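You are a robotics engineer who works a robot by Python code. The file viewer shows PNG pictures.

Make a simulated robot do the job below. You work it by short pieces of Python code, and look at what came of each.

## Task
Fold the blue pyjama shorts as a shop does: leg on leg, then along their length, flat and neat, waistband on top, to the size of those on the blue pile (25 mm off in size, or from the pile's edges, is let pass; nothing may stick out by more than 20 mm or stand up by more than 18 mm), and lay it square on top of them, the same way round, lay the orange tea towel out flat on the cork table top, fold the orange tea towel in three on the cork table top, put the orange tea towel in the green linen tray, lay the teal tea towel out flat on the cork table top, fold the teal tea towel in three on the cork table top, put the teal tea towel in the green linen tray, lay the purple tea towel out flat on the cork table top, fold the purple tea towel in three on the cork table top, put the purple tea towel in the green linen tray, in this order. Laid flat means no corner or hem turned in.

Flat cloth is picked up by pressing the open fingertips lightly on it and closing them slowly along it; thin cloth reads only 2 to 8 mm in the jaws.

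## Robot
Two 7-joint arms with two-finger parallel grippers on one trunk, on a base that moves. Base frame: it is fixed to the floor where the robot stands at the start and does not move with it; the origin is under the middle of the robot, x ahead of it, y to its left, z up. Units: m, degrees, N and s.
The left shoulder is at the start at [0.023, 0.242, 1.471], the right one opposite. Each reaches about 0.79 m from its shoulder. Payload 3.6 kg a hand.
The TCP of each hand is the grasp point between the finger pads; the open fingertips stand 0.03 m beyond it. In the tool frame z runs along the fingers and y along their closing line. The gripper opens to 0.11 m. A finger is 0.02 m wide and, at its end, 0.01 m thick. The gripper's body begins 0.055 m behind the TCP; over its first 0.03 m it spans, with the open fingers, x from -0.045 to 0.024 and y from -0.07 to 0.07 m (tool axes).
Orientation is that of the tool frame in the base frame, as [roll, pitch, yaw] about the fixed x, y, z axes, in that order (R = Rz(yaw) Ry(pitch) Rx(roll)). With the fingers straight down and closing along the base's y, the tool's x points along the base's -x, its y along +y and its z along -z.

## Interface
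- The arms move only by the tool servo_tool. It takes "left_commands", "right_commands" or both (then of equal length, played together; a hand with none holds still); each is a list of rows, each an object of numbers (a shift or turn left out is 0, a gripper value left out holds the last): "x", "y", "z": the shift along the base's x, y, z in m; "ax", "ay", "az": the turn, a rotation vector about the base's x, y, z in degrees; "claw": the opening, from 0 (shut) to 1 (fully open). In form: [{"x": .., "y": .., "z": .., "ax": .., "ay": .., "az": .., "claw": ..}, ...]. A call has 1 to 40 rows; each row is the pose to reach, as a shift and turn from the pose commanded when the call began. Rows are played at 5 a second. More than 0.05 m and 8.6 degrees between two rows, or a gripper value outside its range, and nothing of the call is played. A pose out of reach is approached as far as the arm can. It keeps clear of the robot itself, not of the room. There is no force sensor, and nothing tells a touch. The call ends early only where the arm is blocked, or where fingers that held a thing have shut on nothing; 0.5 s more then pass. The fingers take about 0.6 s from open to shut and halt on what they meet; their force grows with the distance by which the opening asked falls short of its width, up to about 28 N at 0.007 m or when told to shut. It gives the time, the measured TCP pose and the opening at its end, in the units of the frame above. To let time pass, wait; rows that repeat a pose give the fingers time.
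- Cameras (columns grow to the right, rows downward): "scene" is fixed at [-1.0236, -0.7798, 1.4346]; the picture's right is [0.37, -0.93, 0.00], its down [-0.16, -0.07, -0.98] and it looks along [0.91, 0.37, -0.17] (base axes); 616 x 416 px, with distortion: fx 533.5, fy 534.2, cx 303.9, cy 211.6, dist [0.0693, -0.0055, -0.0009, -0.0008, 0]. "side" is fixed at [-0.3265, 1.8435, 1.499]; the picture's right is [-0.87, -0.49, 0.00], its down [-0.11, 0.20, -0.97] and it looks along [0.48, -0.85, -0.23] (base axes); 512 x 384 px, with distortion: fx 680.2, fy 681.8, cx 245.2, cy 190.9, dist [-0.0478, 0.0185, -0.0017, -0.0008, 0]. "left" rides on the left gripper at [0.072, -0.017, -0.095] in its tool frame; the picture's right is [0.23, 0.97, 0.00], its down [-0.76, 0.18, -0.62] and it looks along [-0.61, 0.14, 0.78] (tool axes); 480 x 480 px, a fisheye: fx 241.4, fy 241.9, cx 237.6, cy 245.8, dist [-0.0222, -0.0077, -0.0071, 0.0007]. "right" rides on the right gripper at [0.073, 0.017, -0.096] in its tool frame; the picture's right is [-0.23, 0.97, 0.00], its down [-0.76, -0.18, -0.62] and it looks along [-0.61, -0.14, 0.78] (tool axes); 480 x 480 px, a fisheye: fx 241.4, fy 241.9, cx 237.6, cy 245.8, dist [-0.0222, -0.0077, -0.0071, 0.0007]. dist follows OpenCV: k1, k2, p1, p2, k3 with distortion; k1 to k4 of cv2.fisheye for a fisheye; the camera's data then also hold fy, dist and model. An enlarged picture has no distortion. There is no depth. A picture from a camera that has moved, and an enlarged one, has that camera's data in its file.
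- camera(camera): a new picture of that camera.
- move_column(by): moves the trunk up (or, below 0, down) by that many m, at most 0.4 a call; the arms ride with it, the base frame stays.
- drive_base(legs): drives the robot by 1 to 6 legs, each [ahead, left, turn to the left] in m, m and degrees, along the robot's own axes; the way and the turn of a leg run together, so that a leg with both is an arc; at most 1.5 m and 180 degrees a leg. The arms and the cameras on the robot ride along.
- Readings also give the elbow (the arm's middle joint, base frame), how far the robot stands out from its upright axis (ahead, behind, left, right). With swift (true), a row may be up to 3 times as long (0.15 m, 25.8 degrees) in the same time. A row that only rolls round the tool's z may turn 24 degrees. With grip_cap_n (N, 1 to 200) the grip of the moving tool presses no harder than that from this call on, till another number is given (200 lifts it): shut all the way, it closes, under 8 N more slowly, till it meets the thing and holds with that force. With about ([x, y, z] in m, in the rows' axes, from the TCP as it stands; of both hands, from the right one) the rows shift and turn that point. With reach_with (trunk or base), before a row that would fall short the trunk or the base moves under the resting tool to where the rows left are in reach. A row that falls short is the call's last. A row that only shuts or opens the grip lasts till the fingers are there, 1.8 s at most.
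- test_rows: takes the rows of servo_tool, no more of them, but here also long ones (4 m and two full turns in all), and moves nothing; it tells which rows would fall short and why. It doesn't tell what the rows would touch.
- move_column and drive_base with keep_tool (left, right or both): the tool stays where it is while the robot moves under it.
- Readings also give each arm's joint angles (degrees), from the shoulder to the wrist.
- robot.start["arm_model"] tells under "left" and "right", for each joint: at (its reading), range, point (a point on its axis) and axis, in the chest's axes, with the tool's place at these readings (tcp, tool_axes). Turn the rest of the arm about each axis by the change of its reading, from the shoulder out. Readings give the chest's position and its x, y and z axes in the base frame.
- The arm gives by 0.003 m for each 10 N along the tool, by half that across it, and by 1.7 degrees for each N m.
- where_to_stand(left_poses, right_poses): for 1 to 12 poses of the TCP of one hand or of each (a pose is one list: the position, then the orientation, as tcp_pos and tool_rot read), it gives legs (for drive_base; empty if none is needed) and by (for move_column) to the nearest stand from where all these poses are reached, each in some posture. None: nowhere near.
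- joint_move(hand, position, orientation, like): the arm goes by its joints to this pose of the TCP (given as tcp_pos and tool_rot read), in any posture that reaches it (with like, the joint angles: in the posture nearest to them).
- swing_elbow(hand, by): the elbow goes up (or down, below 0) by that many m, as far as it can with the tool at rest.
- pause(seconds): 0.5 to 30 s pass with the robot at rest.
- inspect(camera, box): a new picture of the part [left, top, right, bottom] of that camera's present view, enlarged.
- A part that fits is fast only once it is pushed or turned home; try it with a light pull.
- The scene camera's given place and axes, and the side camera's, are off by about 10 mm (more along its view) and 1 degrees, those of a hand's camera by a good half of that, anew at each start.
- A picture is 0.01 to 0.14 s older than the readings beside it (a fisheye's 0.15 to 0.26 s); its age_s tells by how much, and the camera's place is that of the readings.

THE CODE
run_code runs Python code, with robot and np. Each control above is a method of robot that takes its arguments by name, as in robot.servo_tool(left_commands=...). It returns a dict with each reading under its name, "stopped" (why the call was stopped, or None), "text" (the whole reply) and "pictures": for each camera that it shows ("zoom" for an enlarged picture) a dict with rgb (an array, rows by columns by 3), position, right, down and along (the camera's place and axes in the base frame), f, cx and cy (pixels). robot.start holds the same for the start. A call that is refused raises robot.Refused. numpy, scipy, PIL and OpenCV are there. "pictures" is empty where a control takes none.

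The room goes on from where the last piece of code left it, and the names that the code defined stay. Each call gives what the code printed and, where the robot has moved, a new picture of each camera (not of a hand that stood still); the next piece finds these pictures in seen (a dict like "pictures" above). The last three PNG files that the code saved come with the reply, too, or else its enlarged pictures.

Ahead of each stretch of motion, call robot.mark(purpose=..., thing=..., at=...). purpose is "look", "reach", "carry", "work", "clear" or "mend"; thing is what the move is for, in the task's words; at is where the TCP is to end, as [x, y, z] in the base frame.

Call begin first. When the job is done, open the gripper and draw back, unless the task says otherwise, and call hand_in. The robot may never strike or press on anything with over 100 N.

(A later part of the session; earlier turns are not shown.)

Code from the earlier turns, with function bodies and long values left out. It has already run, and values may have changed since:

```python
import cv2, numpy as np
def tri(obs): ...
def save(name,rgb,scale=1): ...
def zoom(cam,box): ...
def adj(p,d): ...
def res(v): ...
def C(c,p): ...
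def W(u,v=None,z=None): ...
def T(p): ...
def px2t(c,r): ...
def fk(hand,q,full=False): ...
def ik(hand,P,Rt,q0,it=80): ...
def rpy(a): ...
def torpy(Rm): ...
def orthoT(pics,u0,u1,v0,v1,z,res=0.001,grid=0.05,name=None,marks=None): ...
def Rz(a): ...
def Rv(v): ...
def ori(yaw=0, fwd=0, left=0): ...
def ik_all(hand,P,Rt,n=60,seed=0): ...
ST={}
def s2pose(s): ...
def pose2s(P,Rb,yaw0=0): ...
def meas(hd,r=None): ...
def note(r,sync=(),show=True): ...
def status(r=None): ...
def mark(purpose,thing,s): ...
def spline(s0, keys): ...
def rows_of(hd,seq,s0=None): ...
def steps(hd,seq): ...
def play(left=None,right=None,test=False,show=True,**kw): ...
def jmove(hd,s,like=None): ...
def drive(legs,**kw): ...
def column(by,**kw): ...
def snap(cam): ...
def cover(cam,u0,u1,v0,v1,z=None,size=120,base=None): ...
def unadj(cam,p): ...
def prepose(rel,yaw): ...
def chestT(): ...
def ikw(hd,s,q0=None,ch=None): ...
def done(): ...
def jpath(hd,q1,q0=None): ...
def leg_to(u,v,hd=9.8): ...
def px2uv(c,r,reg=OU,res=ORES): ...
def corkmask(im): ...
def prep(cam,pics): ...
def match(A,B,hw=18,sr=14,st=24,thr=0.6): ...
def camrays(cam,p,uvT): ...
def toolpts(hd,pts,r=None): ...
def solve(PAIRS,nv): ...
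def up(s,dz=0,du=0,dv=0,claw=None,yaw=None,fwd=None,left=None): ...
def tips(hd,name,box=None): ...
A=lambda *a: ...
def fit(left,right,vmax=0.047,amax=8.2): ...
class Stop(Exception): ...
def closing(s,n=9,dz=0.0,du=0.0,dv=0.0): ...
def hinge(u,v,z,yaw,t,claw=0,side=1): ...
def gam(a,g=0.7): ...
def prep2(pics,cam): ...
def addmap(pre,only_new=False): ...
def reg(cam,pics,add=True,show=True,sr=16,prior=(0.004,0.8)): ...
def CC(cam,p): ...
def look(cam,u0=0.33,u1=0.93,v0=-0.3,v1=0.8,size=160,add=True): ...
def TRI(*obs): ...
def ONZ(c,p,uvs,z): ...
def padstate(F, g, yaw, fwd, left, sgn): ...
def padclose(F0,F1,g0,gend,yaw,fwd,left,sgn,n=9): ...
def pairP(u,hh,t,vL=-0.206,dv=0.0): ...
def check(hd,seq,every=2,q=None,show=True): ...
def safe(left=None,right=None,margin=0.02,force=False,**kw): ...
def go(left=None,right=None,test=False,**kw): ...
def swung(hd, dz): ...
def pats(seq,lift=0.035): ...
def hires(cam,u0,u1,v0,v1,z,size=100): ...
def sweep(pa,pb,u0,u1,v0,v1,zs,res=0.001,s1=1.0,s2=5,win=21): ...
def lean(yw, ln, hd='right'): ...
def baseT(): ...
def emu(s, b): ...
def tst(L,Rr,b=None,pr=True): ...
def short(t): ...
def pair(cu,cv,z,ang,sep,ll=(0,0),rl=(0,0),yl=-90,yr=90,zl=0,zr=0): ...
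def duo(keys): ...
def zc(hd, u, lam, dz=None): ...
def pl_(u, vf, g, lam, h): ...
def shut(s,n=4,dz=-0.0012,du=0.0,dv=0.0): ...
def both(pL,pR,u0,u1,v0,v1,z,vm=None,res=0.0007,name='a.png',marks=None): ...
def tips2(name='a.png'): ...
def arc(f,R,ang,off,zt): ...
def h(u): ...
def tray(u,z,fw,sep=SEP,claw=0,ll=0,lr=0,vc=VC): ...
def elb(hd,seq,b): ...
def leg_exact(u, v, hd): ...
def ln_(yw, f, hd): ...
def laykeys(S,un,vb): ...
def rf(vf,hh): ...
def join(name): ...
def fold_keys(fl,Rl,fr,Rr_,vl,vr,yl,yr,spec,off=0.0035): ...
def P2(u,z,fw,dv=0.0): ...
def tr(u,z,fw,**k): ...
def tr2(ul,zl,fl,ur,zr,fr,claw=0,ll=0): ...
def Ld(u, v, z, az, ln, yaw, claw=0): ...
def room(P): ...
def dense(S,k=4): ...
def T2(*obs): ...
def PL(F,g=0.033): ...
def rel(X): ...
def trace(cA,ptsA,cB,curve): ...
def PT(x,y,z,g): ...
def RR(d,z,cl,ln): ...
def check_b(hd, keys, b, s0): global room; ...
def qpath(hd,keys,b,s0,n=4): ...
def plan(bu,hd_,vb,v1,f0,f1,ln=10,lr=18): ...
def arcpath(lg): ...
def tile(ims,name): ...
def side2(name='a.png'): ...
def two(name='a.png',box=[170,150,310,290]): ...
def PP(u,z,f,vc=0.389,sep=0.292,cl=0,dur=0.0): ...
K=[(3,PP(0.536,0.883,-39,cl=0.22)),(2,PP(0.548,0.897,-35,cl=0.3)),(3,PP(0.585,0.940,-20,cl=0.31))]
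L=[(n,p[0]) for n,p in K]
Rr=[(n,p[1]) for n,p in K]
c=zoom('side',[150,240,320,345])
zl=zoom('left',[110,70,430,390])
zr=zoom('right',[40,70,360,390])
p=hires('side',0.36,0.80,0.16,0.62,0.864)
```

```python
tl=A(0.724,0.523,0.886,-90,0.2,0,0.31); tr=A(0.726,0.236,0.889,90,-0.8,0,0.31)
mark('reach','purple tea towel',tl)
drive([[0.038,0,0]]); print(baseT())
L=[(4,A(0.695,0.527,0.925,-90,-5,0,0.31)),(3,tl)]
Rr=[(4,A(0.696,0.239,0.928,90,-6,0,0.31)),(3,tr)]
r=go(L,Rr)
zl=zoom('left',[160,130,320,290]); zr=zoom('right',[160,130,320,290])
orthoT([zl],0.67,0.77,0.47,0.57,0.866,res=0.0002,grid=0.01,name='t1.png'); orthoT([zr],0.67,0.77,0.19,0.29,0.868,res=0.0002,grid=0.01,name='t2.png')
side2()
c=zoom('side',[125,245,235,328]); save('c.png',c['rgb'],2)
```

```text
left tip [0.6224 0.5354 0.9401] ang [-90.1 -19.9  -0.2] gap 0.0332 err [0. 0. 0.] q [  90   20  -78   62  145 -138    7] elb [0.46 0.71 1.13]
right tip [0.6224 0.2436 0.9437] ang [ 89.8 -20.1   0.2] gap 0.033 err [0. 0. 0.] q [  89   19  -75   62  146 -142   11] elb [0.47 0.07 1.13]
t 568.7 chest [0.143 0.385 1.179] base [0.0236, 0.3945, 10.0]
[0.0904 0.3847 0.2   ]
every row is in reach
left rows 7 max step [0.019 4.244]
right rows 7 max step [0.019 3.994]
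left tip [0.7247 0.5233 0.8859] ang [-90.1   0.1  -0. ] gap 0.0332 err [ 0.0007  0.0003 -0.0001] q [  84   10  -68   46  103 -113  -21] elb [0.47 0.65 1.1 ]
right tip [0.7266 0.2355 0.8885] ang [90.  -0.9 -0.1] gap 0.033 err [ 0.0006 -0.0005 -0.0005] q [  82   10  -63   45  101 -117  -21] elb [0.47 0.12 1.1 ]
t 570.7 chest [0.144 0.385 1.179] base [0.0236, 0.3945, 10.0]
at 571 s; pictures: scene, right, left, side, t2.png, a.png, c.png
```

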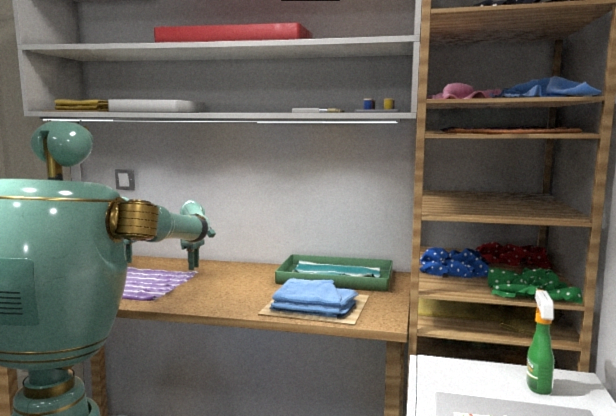

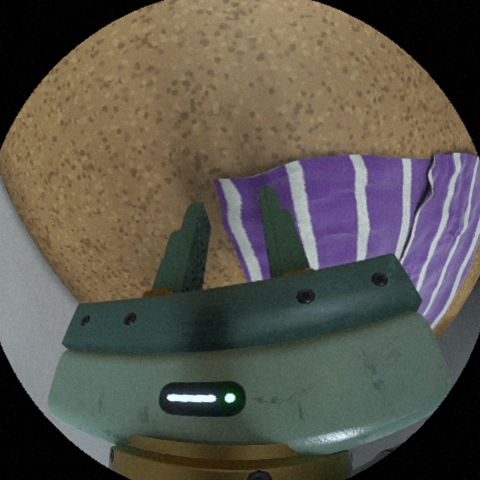

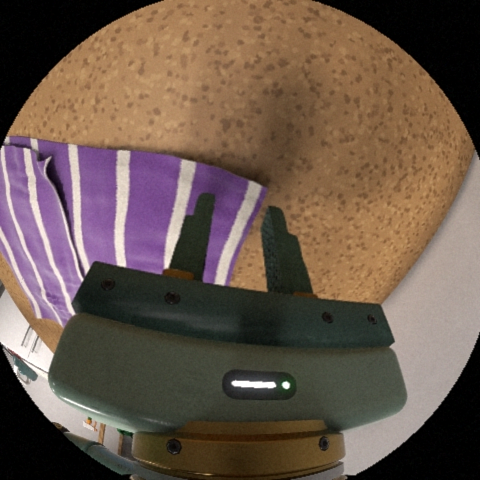

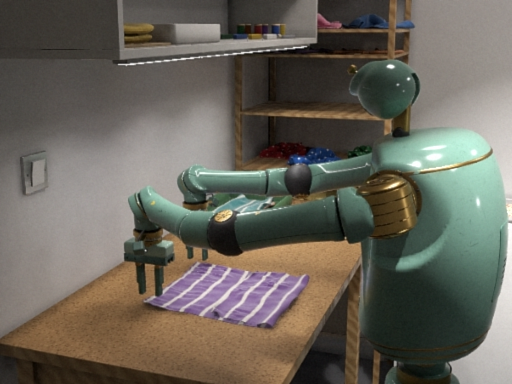

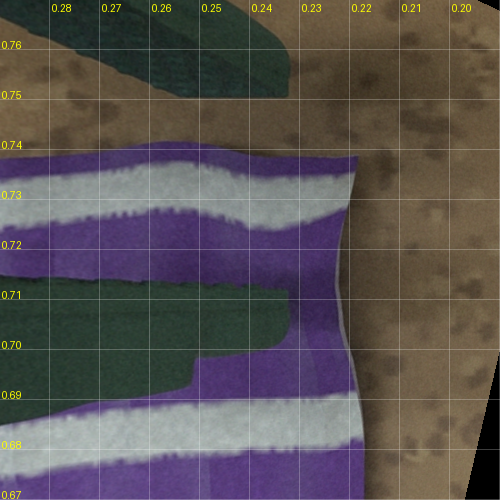

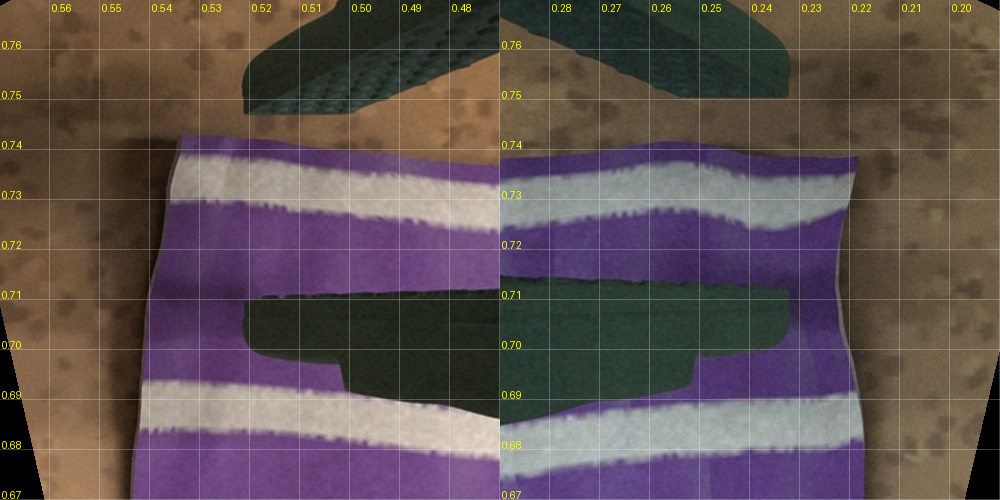

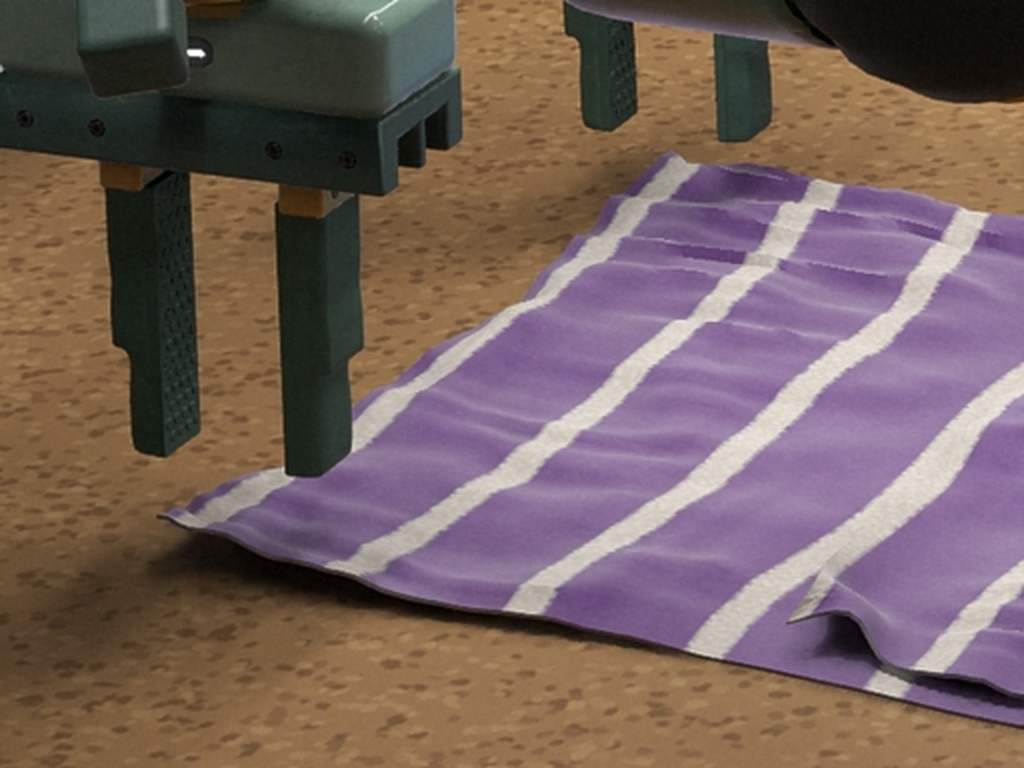

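```python
L=[(3,A(0.726,0.527,0.8604,-90,0.2,0,0.31)),(1,A(0.726,0.527,0.8602,-90,0.2,0,0.31))]
Rr=[(3,A(0.725,0.236,0.8641,90,-0.8,0,0.31)),(1,A(0.725,0.236,0.8639,90,-0.8,0,0.31))]
mark('reach','purple tea towel',L[-1][1])
r=go(L,Rr); two();
```

```text
every row is in reach
left rows 4 max step [0.011 0.   ]
right rows 4 max step [0.01 0.  ]
left tip [0.7262 0.5267 0.8612] ang [-90.2   0.1  -0. ] gap 0.0332 err [ 0.0002 -0.0003  0.001 ] q [  82    9  -68   42  100 -109  -25] elb [0.46 0.65 1.09]
right tip [0.725  0.2356 0.866 ] ang [90.  -0.9 -0.1] gap 0.0328 err [ 0.     -0.0004  0.0021] q [  80   10  -63   43   98 -114  -24] elb [0.46 0.12 1.09]
t 571.7 chest [0.143 0.385 1.179] base [0.0236, 0.3945, 10.0]
at 572 s; pictures: scene, right, left, side, a.png
```

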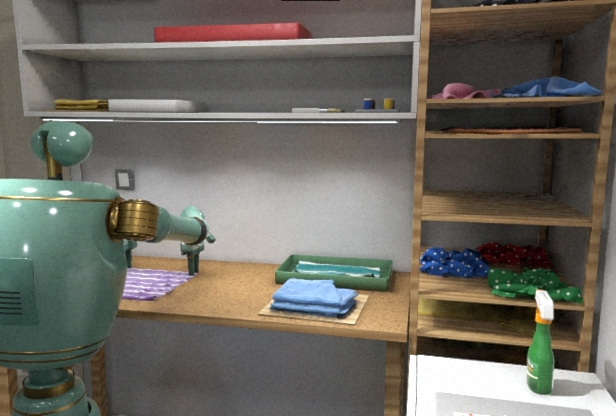

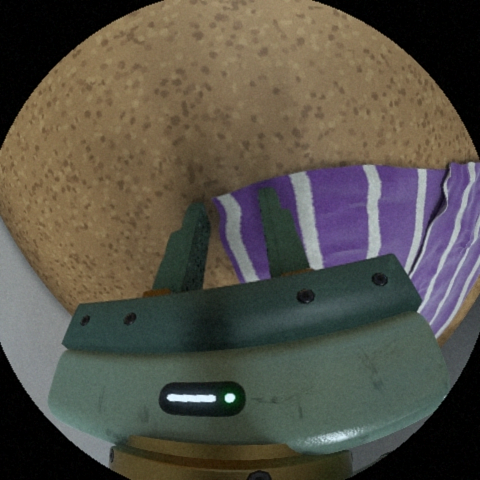

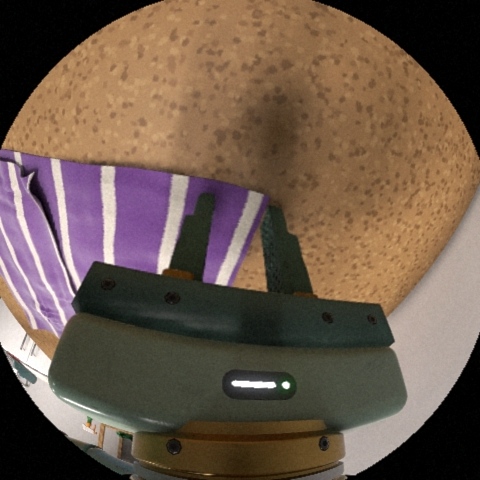

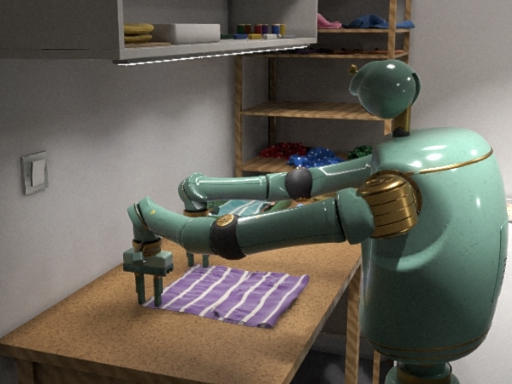

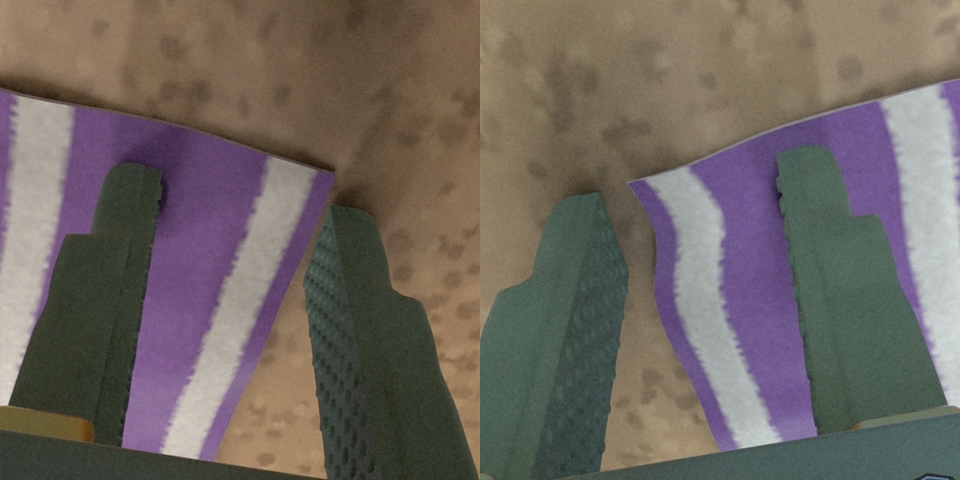

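```python
mark('reach','purple tea towel',ST['left'])
try:
    r=safe(shut(ST['left'],3,dz=-0.0008,du=-0.002),shut(ST['right'],3,dz=-0.0003,du=-0.002))
except Exception as e: print('EXC',repr(e))
two(); print(ST)
c=zoom('side',[125,245,235,328]); save('c.png',c['rgb'],2)
```

```text
every row is in reach
left rows 5 max step [0.001 0.   ]
right rows 5 max step [0.001 0.   ]
left tip [0.7246 0.5272 0.8611] ang [-90.    0.1  -0. ] gap 0.0028 err [0.0006 0.0002 0.0017] q [  81    9  -68   44  100 -110  -24] elb [0.46 0.65 1.09]
right tip [0.7238 0.237  0.8664] ang [90.3 -0.7  0.1] gap 0.004 err [0.0008 0.001  0.0028] q [  80   10  -63   45   98 -114  -23] elb [0.46 0.12 1.09]
t 578.6 chest [0.143 0.385 1.179] base [0.0236, 0.3945, 10.0]
{'left': array([  0.724 ,   0.527 ,   0.8594, -90.    ,   0.2   ,   0.    ,   0.    ]), 'right': array([ 0.723 ,  0.236 ,  0.8636, 90.    , -0.8   ,  0.    ,  0.    ])}
at 579 s; pictures: scene, right, left, side, a.png, c.png
```

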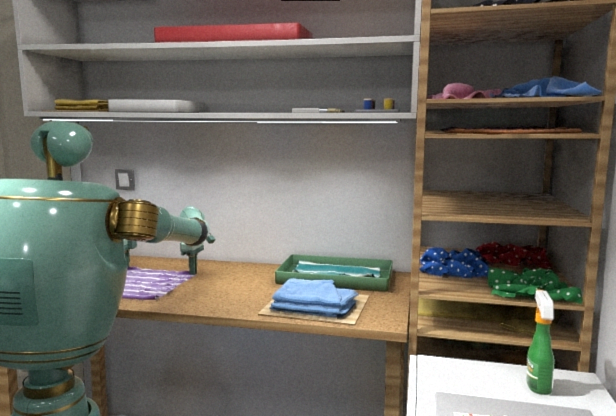

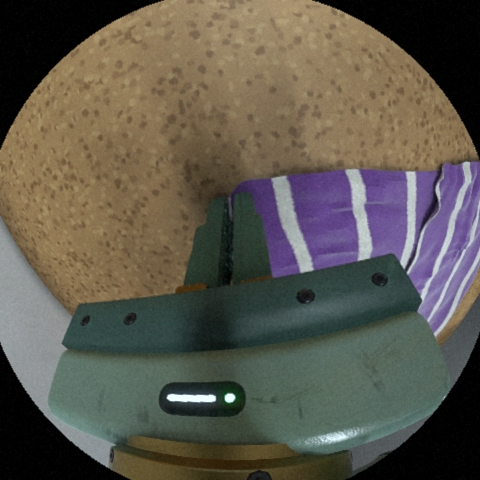

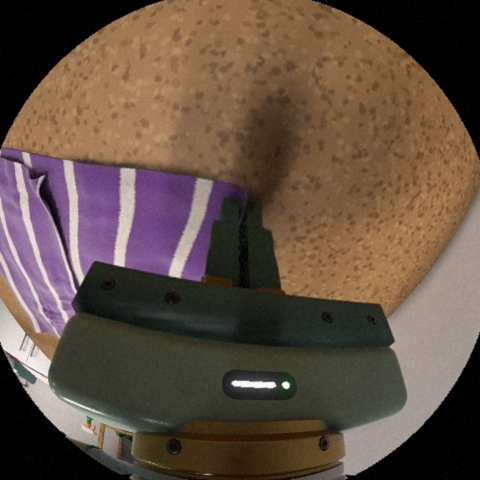

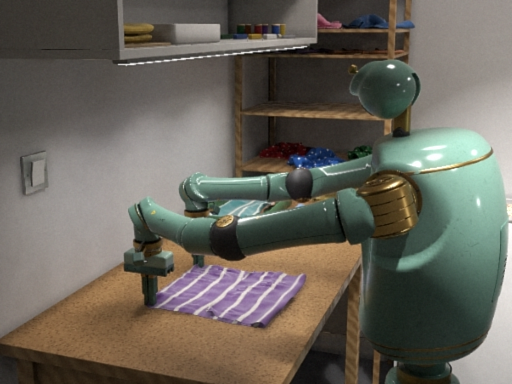

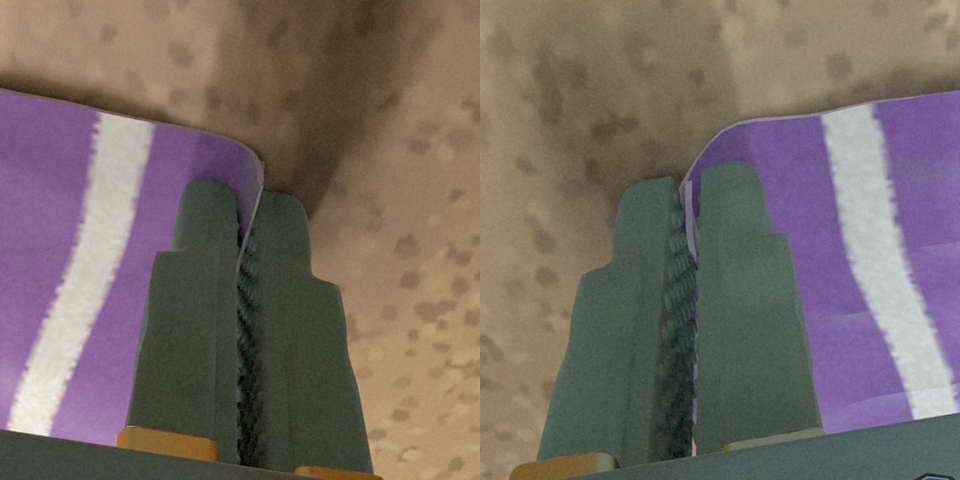

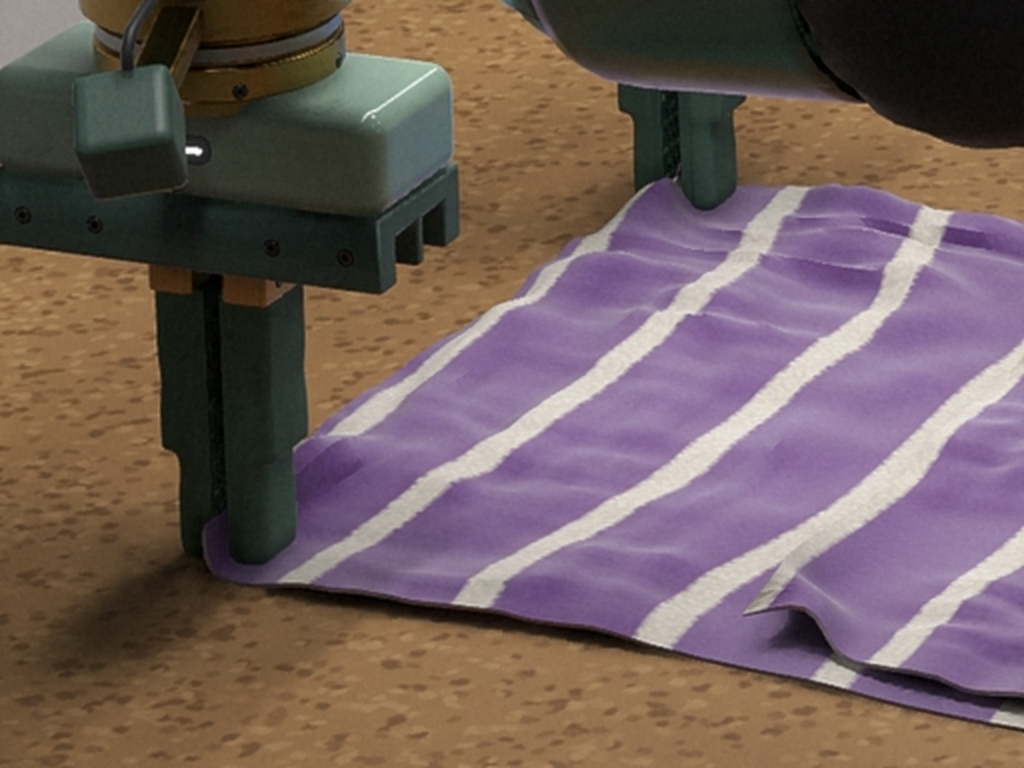

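```python
p=hires('side',0.36,0.80,0.16,0.62,0.864)
orthoT(p,0.36,0.80,0.16,0.62,0.864,res=0.0006,grid=0.05,name='b.png');
import dis,io,contextlib
f=io.StringIO()
with contextlib.redirect_stdout(f): dis.dis(fold_keys)
import re
print(' '.join(re.sub(r'\s+',' ',l[16:]).replace('LOAD_FAST','').replace('LOAD_CONST','').replace('BINARY_OP','op').replace('LOAD_GLOBAL','G').replace('_BORROW','') for l in f.getvalue().splitlines())[:3500])
```

```text
SUME 0  AD_GLOBAL 0 (ST) AD_CONST 1 ('left') NARY_SUBSCR AD_GLOBAL 0 (ST) AD_CONST 2 ('right') NARY_SUBSCR ORE_FAST_STORE_FAST 186 (s0r, s0l) ILD_LIST 0 ORE_FAST 12 (K)  AD_FAST 8 (spec) T_ITER R_ITER 153 (to L2) PACK_SEQUENCE 5 ORE_FAST_STORE_FAST 222 (n, ang) ORE_FAST 15 (dr) ORE_FAST 16 (fw) ORE_FAST 17 (tt)  AD_GLOBAL 3 (arc + NULL) AD_FAST_ 1 (fl, Rl) AD_FAST 15 (dr) NARY_OP 0 (+) AD_FAST_ 233 (ang, off) AD_CONST 3 (0.863) LL 5 PACK_SEQUENCE 2 ORE_FAST 18 (ul) ORE_FAST 19 (zl) AD_GLOBAL 3 (arc + NULL) AD_FAST_ 35 (fr, Rr_) AD_FAST 15 (dr) NARY_OP 0 (+) AD_FAST_ 233 (ang, off) AD_CONST 4 (0.866) LL 5 PACK_SEQUENCE 2 ORE_FAST 20 (ur) ORE_FAST 21 (zr)  AD_FAST 12 (K) AD_ATTR 5 (append + NULL|self) AD_FAST 13 (n) AD_GLOBAL 7 (A + NULL) AD_FAST 18 (ul) AD_FAST 10 (s0l) AD_CONST 5 (1) NARY_SUBSCR AD_FAST 17 (tt) AD_FAST_ 74 (vl, s0l) AD_CONST 5 (1) NARY_SUBSCR NARY_OP 10 (-) NARY_OP 5 (*) NARY_OP 0 (+) AD_FAST 19 (zl) AD_FAST 10 (s0l) AD_CONST 6 (3) NARY_SUBSCR AD_FAST 17 (tt) AD_FAST_ 106 (yl, s0l) AD_CONST 6 (3) NARY_SUBSCR NARY_OP 10 (-) NARY_OP 5 (*) NARY_OP 0 (+) AD_FAST 16 (fw) AD_CONST 7 (0) AD_CONST 7 (0) LL 7 AD_GLOBAL 7 (A + NULL) AD_FAST 20 (ur) AD_FAST 11 (s0r) AD_CONST 5 (1) NARY_SUBSCR AD_FAST 17 (tt) AD_FAST_ 91 (vr, s0r) AD_CONST 5 (1) NARY_SUBSCR NARY_OP 10 (-) NARY_OP 5 (*) NARY_OP 0 (+) AD_FAST 21 (zr) AD_FAST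 11 (s0r) AD_CONST 6 (3) NARY_SUBSCR AD_FAST 17 (tt) AD_FAST_ 123 (yr, s0r) AD_CONST 6 (3) NARY_SUBSCR NARY_OP 10 (-) NARY_OP 5 (*) NARY_OP 0 (+) AD_FAST 16 (fw) AD_CONST 7 (0) AD_CONST 7 (0) LL 7 ILD_TUPLE 2 ILD_TUPLE 2 LL 1 P_TOP MP_BACKWARD 155 (to L1)  D_FOR P_TOP  AD_FAST 12 (K) TURN_VALUE
at 579 s; pictures: b.png
```

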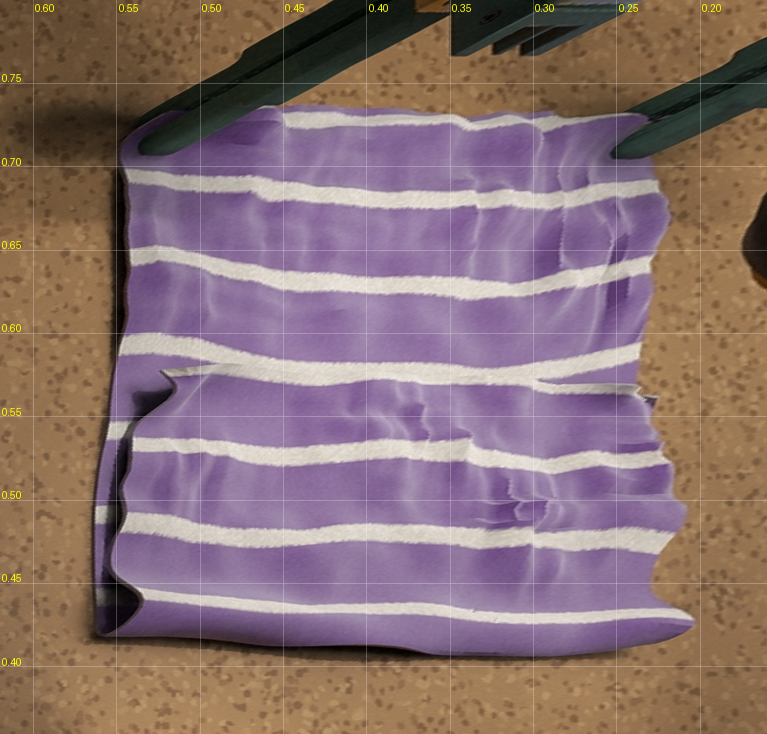

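```python
K=fold_keys(0.592,0.132,0.583,0.139,0.541,0.250,-92,88,((4,35,-0.004,-3,.15),(4,75,-0.008,0,.4),(4,115,-0.009,5,.7),(3,148,-0.007,9,.9),(3,175,-0.002,10,1)))
for n,(a,b) in K: print(n,np.round(a,3),np.round(b,3))
KK=K[:4]
L=[(n,p[0]) for n,p in KK]; Rr=[(n,p[1]) for n,p in KK]
mark('work','purple tea towel',L[-1][1])
r=go(L,Rr)
c=zoom('side',[170,235,330,345]); save('c.png',c['rgb'],2)
two(box=[100,100,380,380]);
```

```text
4 [  0.7     0.529   0.936 -90.3    -3.      0.      0.   ] [ 0.697  0.238  0.943 89.7   -3.     0.     0.   ]
4 [  0.628   0.533   0.983 -90.8     0.      0.      0.   ] [ 0.62   0.242  0.993 89.2    0.     0.     0.   ]
4 [  0.544   0.537   0.974 -91.4     5.      0.      0.   ] [ 0.532  0.246  0.984 88.6    5.     0.     0.   ]
3 [  0.489   0.54    0.929 -91.8     9.      0.      0.   ] [ 0.475  0.249  0.936 88.2    9.     0.     0.   ]
3 [  0.466   0.541   0.874 -92.     10.      0.      0.   ] [ 0.45   0.25   0.878 88.    10.     0.     0.   ]
every row is in reach
left rows 15 max step [0.029 1.555]
right rows 15 max step [0.031 1.555]
left tip [0.4899 0.5391 0.9288] ang [-92.    8.9  -0. ] gap 0.0028 err [ 0.0004 -0.0005 -0.0005] q [  81   43  -77  130  113 -121   33] elb [0.4  0.82 1.11]
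right tip [0.4744 0.2487 0.9358] ang [88.4  8.9  0.1] gap 0.0018 err [-0.0001  0.0001 -0.0002] q [  81   40  -76  132  116 -125   44] elb [ 0.41 -0.04  1.1 ]
t 582.1 chest [0.144 0.385 1.179] base [0.0236, 0.3945, 10.0]
at 582 s; pictures: scene, right, left, side, c.png, a.png
```

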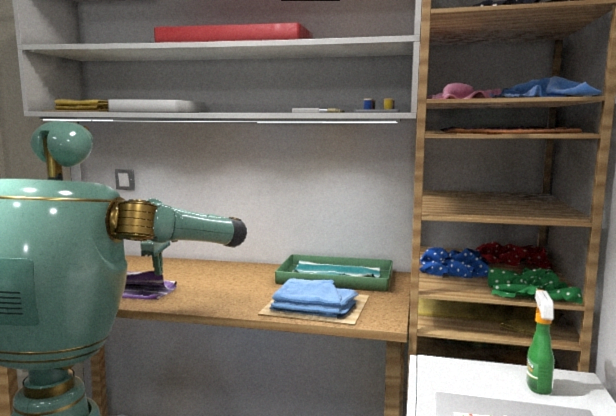

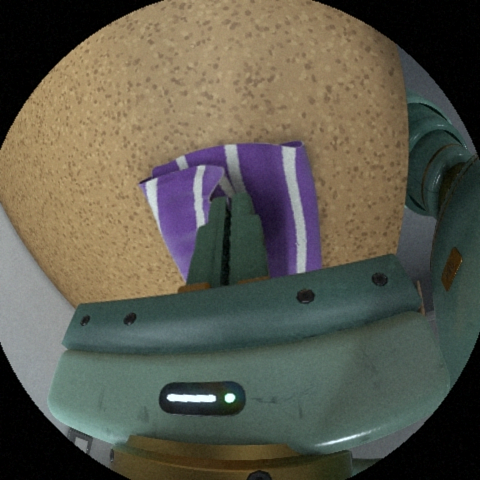

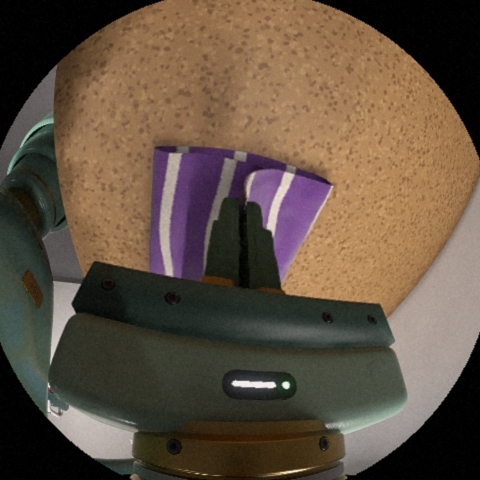

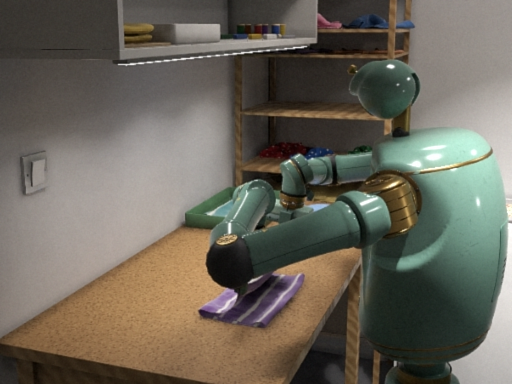

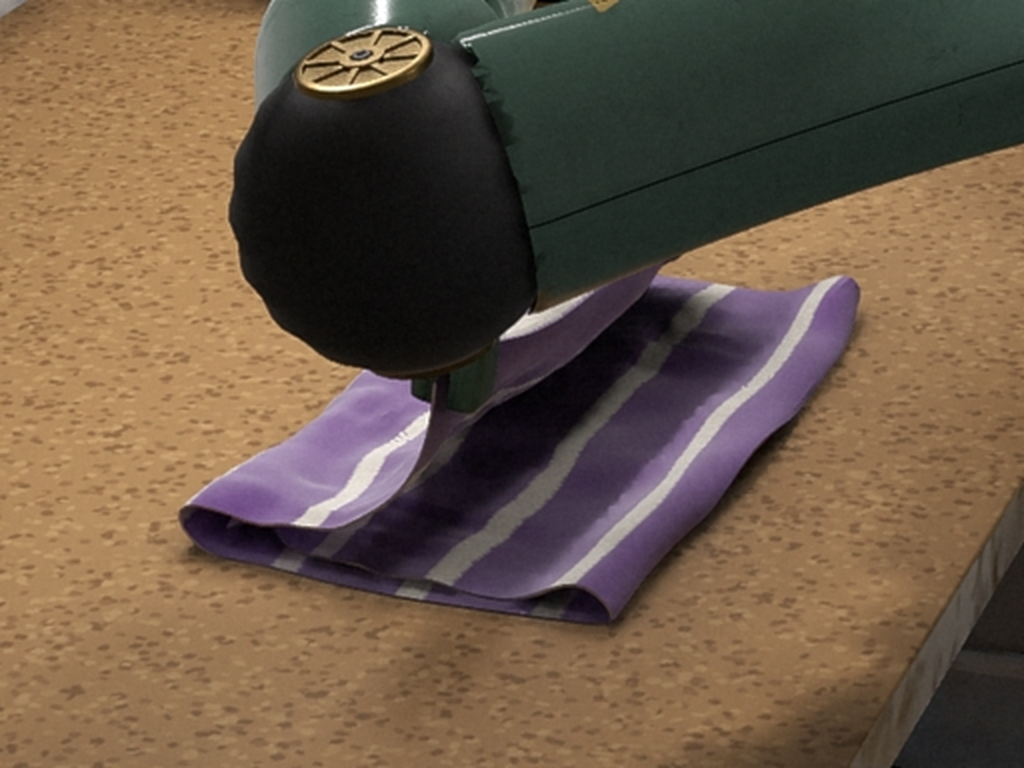

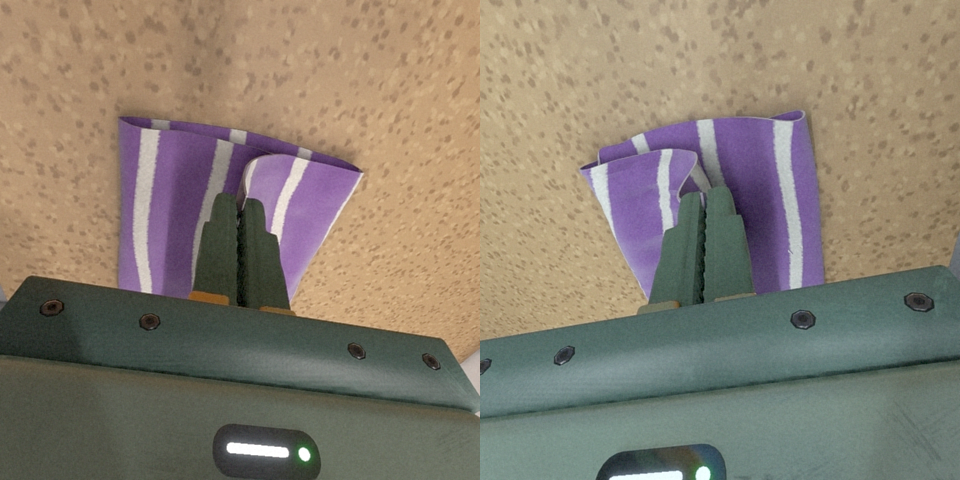

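```python
zl=zoom('left',[130,110,370,350]); zr=zoom('right',[110,110,350,350])
orthoT([zl],0.39,0.63,0.45,0.59,0.870,res=0.0003,grid=0.01,name='t1.png'); orthoT([zr],0.39,0.63,0.19,0.33,0.873,res=0.0003,grid=0.01,name='t2.png')
side2()
p=hires('side',0.38,0.66,0.16,0.62,0.868)
orthoT(p,0.38,0.66,0.16,0.62,0.868,res=0.0005,grid=0.05,name='b.png');
```

```text
at 582 s; pictures: t2.png, a.png, b.png
```

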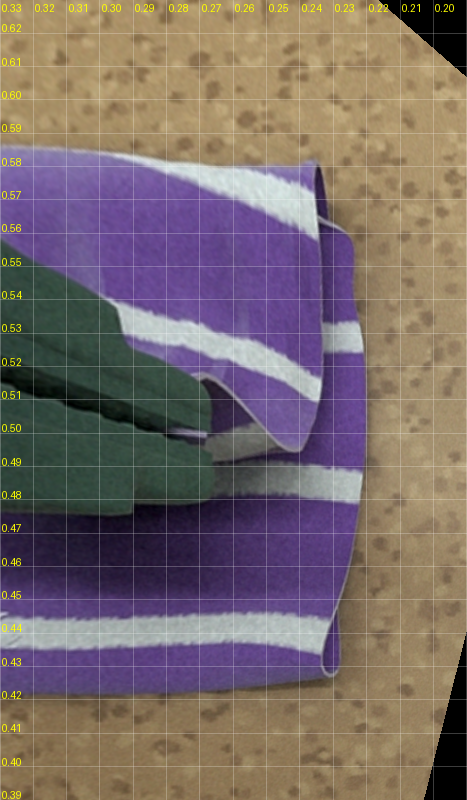

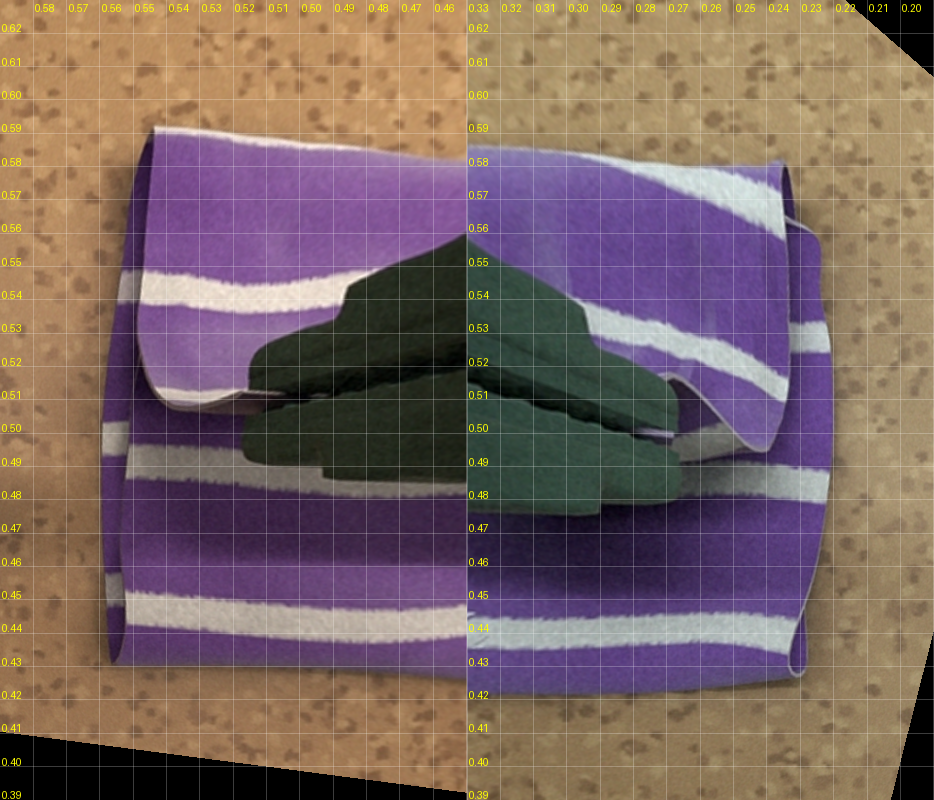

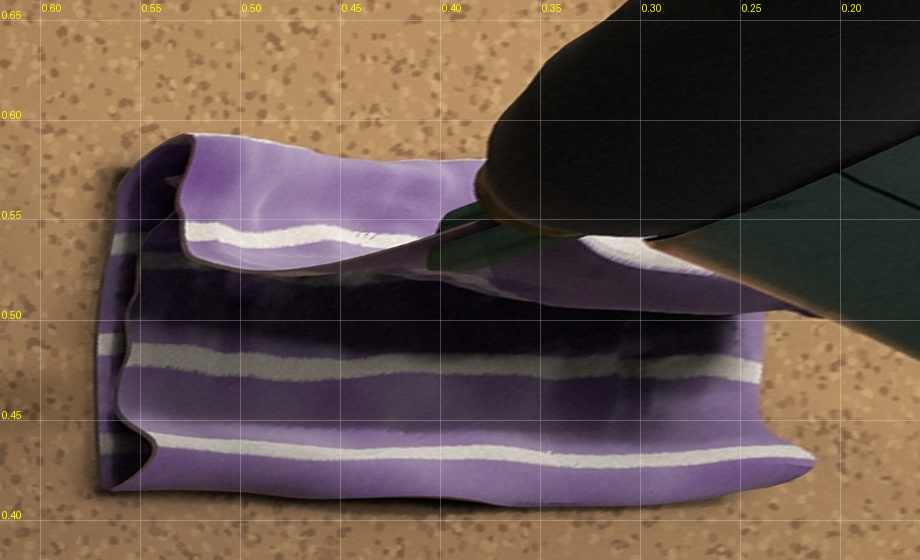

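```python
def LR(ul,zl,ur,zr,f,vl,vr,y=-1.0,cl=0): return A(ul,vl,zl,-90+y,f,0,cl),A(ur,vr,zr,90+y,f,0,cl)
K=[(3,LR(0.540,0.977,0.528,0.990,5,0.537,0.246,-1.4)),(3,LR(0.606,0.987,0.601,1.000,1,0.535,0.243)),(2,LR(0.627,0.980,0.625,0.983,0,0.534,0.242,-0.6)),
   (4,LR(0.547,0.972,0.545,0.974,5,0.536,0.244)),(3,LR(0.491,0.928,0.489,0.930,9,0.539,0.247))]
L=[(n,p[0]) for n,p in K]; Rr=[(n,p[1]) for n,p in K]
mark('mend','purple tea towel',L[-1][1])
r=go(L,Rr)
zl=zoom('left',[130,110,370,350]); zr=zoom('right',[110,110,350,350])
orthoT([zl],0.39,0.63,0.45,0.59,0.870,res=0.0003,grid=0.01,name='t1.png'); orthoT([zr],0.39,0.63,0.19,0.33,0.873,res=0.0003,grid=0.01,name='t2.png')
side2()
c=zoom('side',[170,235,330,345]); save('c.png',c['rgb'],2)
```

```text
every row is in reach
left rows 15 max step [0.029 1.644]
right rows 15 max step [0.03  1.644]
left tip [0.4907 0.5392 0.928 ] ang [-90.7   9.2  -0.1] gap 0.0028 err [-0.0003  0.0002 -0.    ] q [  81   43  -77  130  112 -121   34] elb [0.4  0.82 1.11]
right tip [0.4884 0.2471 0.9302] ang [89.   8.8  0.2] gap 0.0018 err [-0.0006  0.0001  0.0002] q [  80   40  -75  130  115 -125   40] elb [ 0.41 -0.03  1.1 ]
t 585.7 chest [0.144 0.385 1.179] base [0.0236, 0.3945, 10.0]
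at 586 s; pictures: scene, right, side, t2.png, a.png, c.png
```

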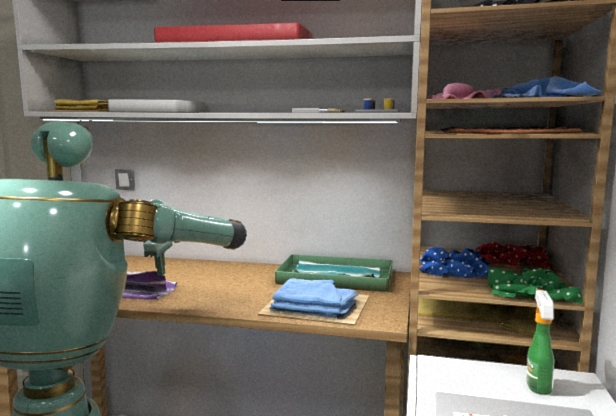

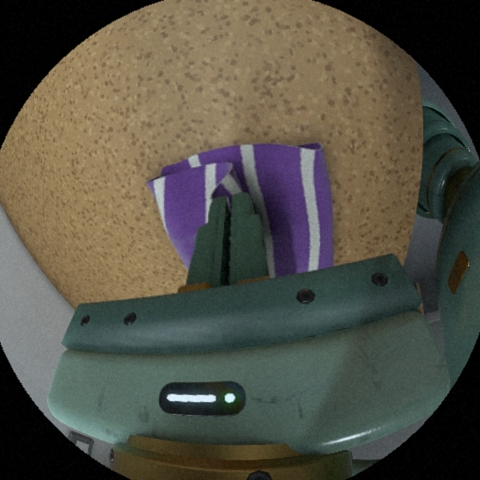

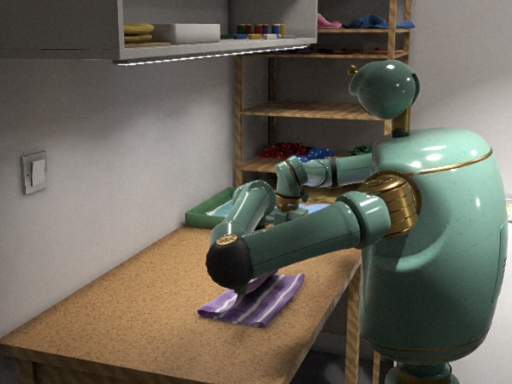

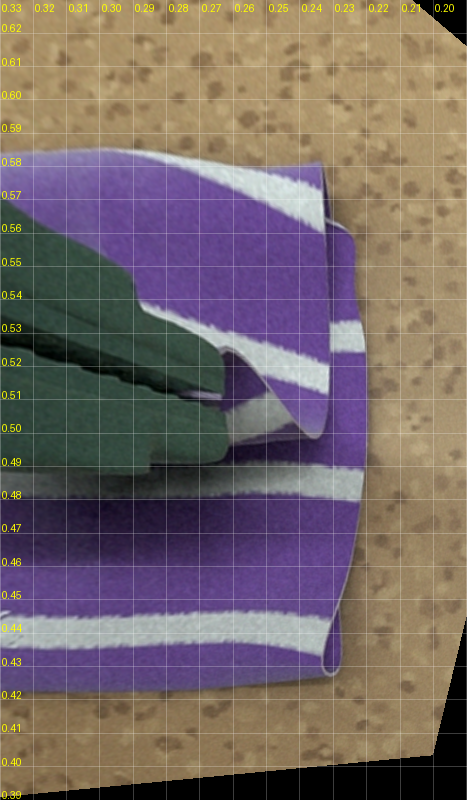

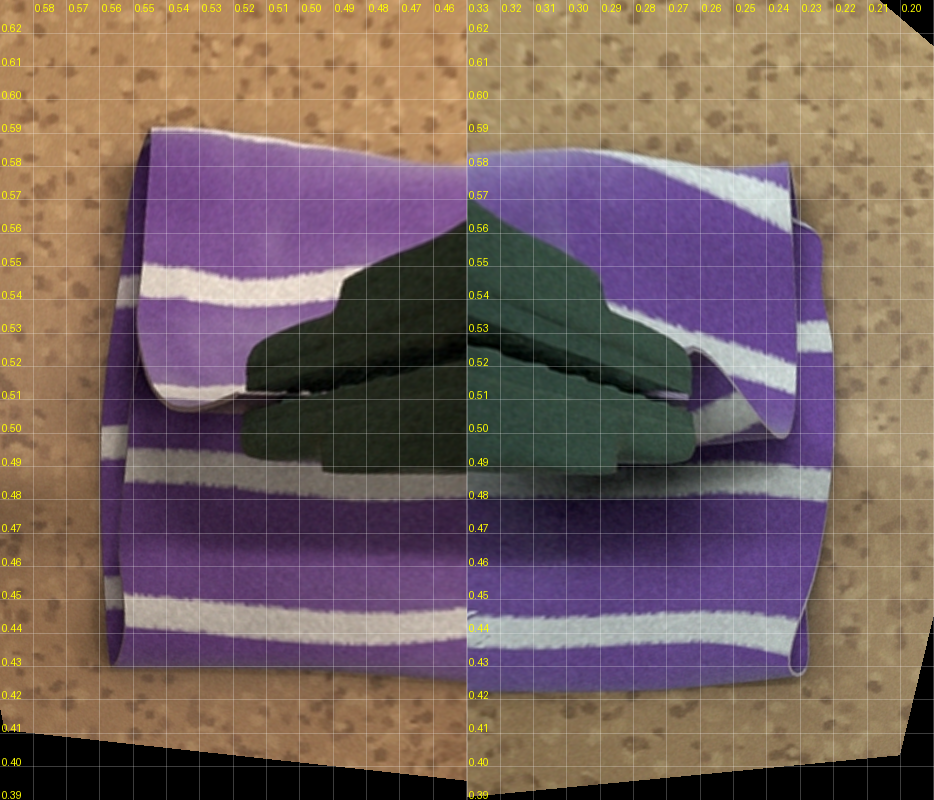

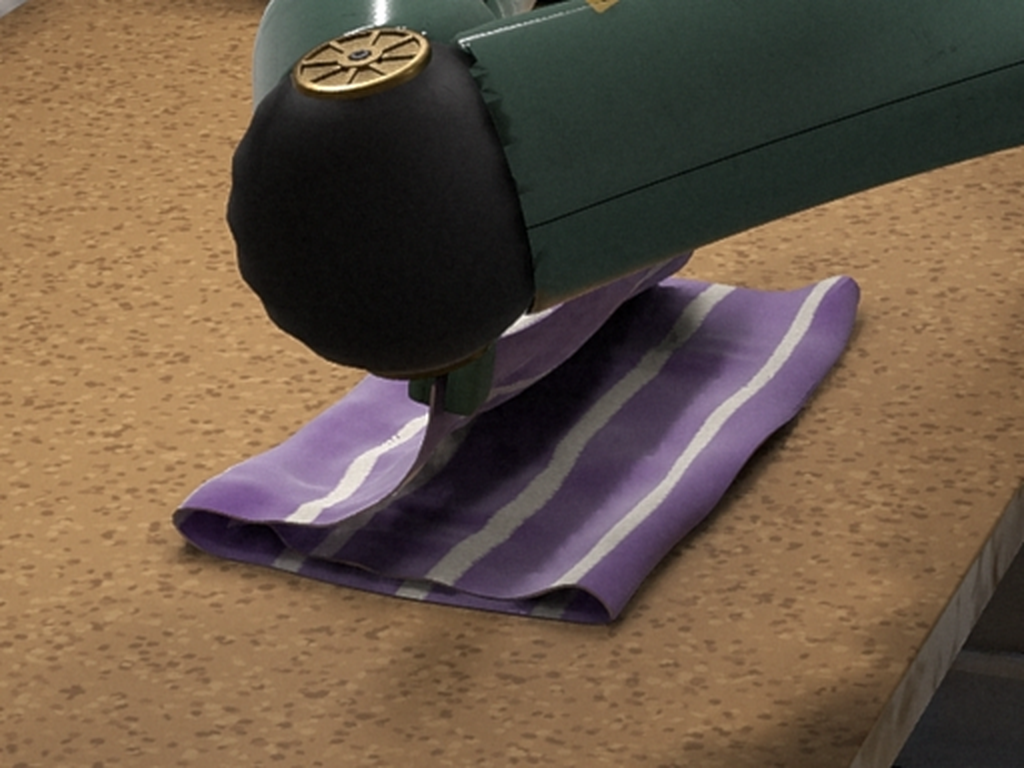

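```python
K=[(2,LR(0.473,0.900,0.461,0.903,10,0.541,0.248)),(2,LR(0.465,0.878,0.449,0.882,10,0.542,0.249)),(1,LR(0.465,0.877,0.449,0.881,10,0.542,0.249))]
L=[(n,p[0]) for n,p in K]; Rr=[(n,p[1]) for n,p in K]
mark('work','purple tea towel',L[-1][1])
r=go(L,Rr)
two(box=[130,110,350,330])
c=zoom('side',[170,235,330,345]); save('c.png',c['rgb'],2)
```

```text
every row is in reach
left rows 5 max step [0.018 0.594]
right rows 5 max step [0.02  0.594]
left tip [0.4653 0.5421 0.8766] ang [-90.8   9.8   0.1] gap 0.0028 err [ 0.0003  0.0001 -0.0004] q [  72   45  -80  134  100 -118   34] elb [0.38 0.83 1.07]
right tip [0.4484 0.249  0.881 ] ang [89.1  9.9  0.2] gap 0.0018 err [-0.0006  0.      0.    ] q [  70   41  -78  136  103 -124   44] elb [ 0.39 -0.04  1.06]
t 587.3 chest [0.144 0.385 1.179] base [0.0236, 0.3945, 10.0]
at 587 s; pictures: scene, right, left, side, a.png, c.png
```

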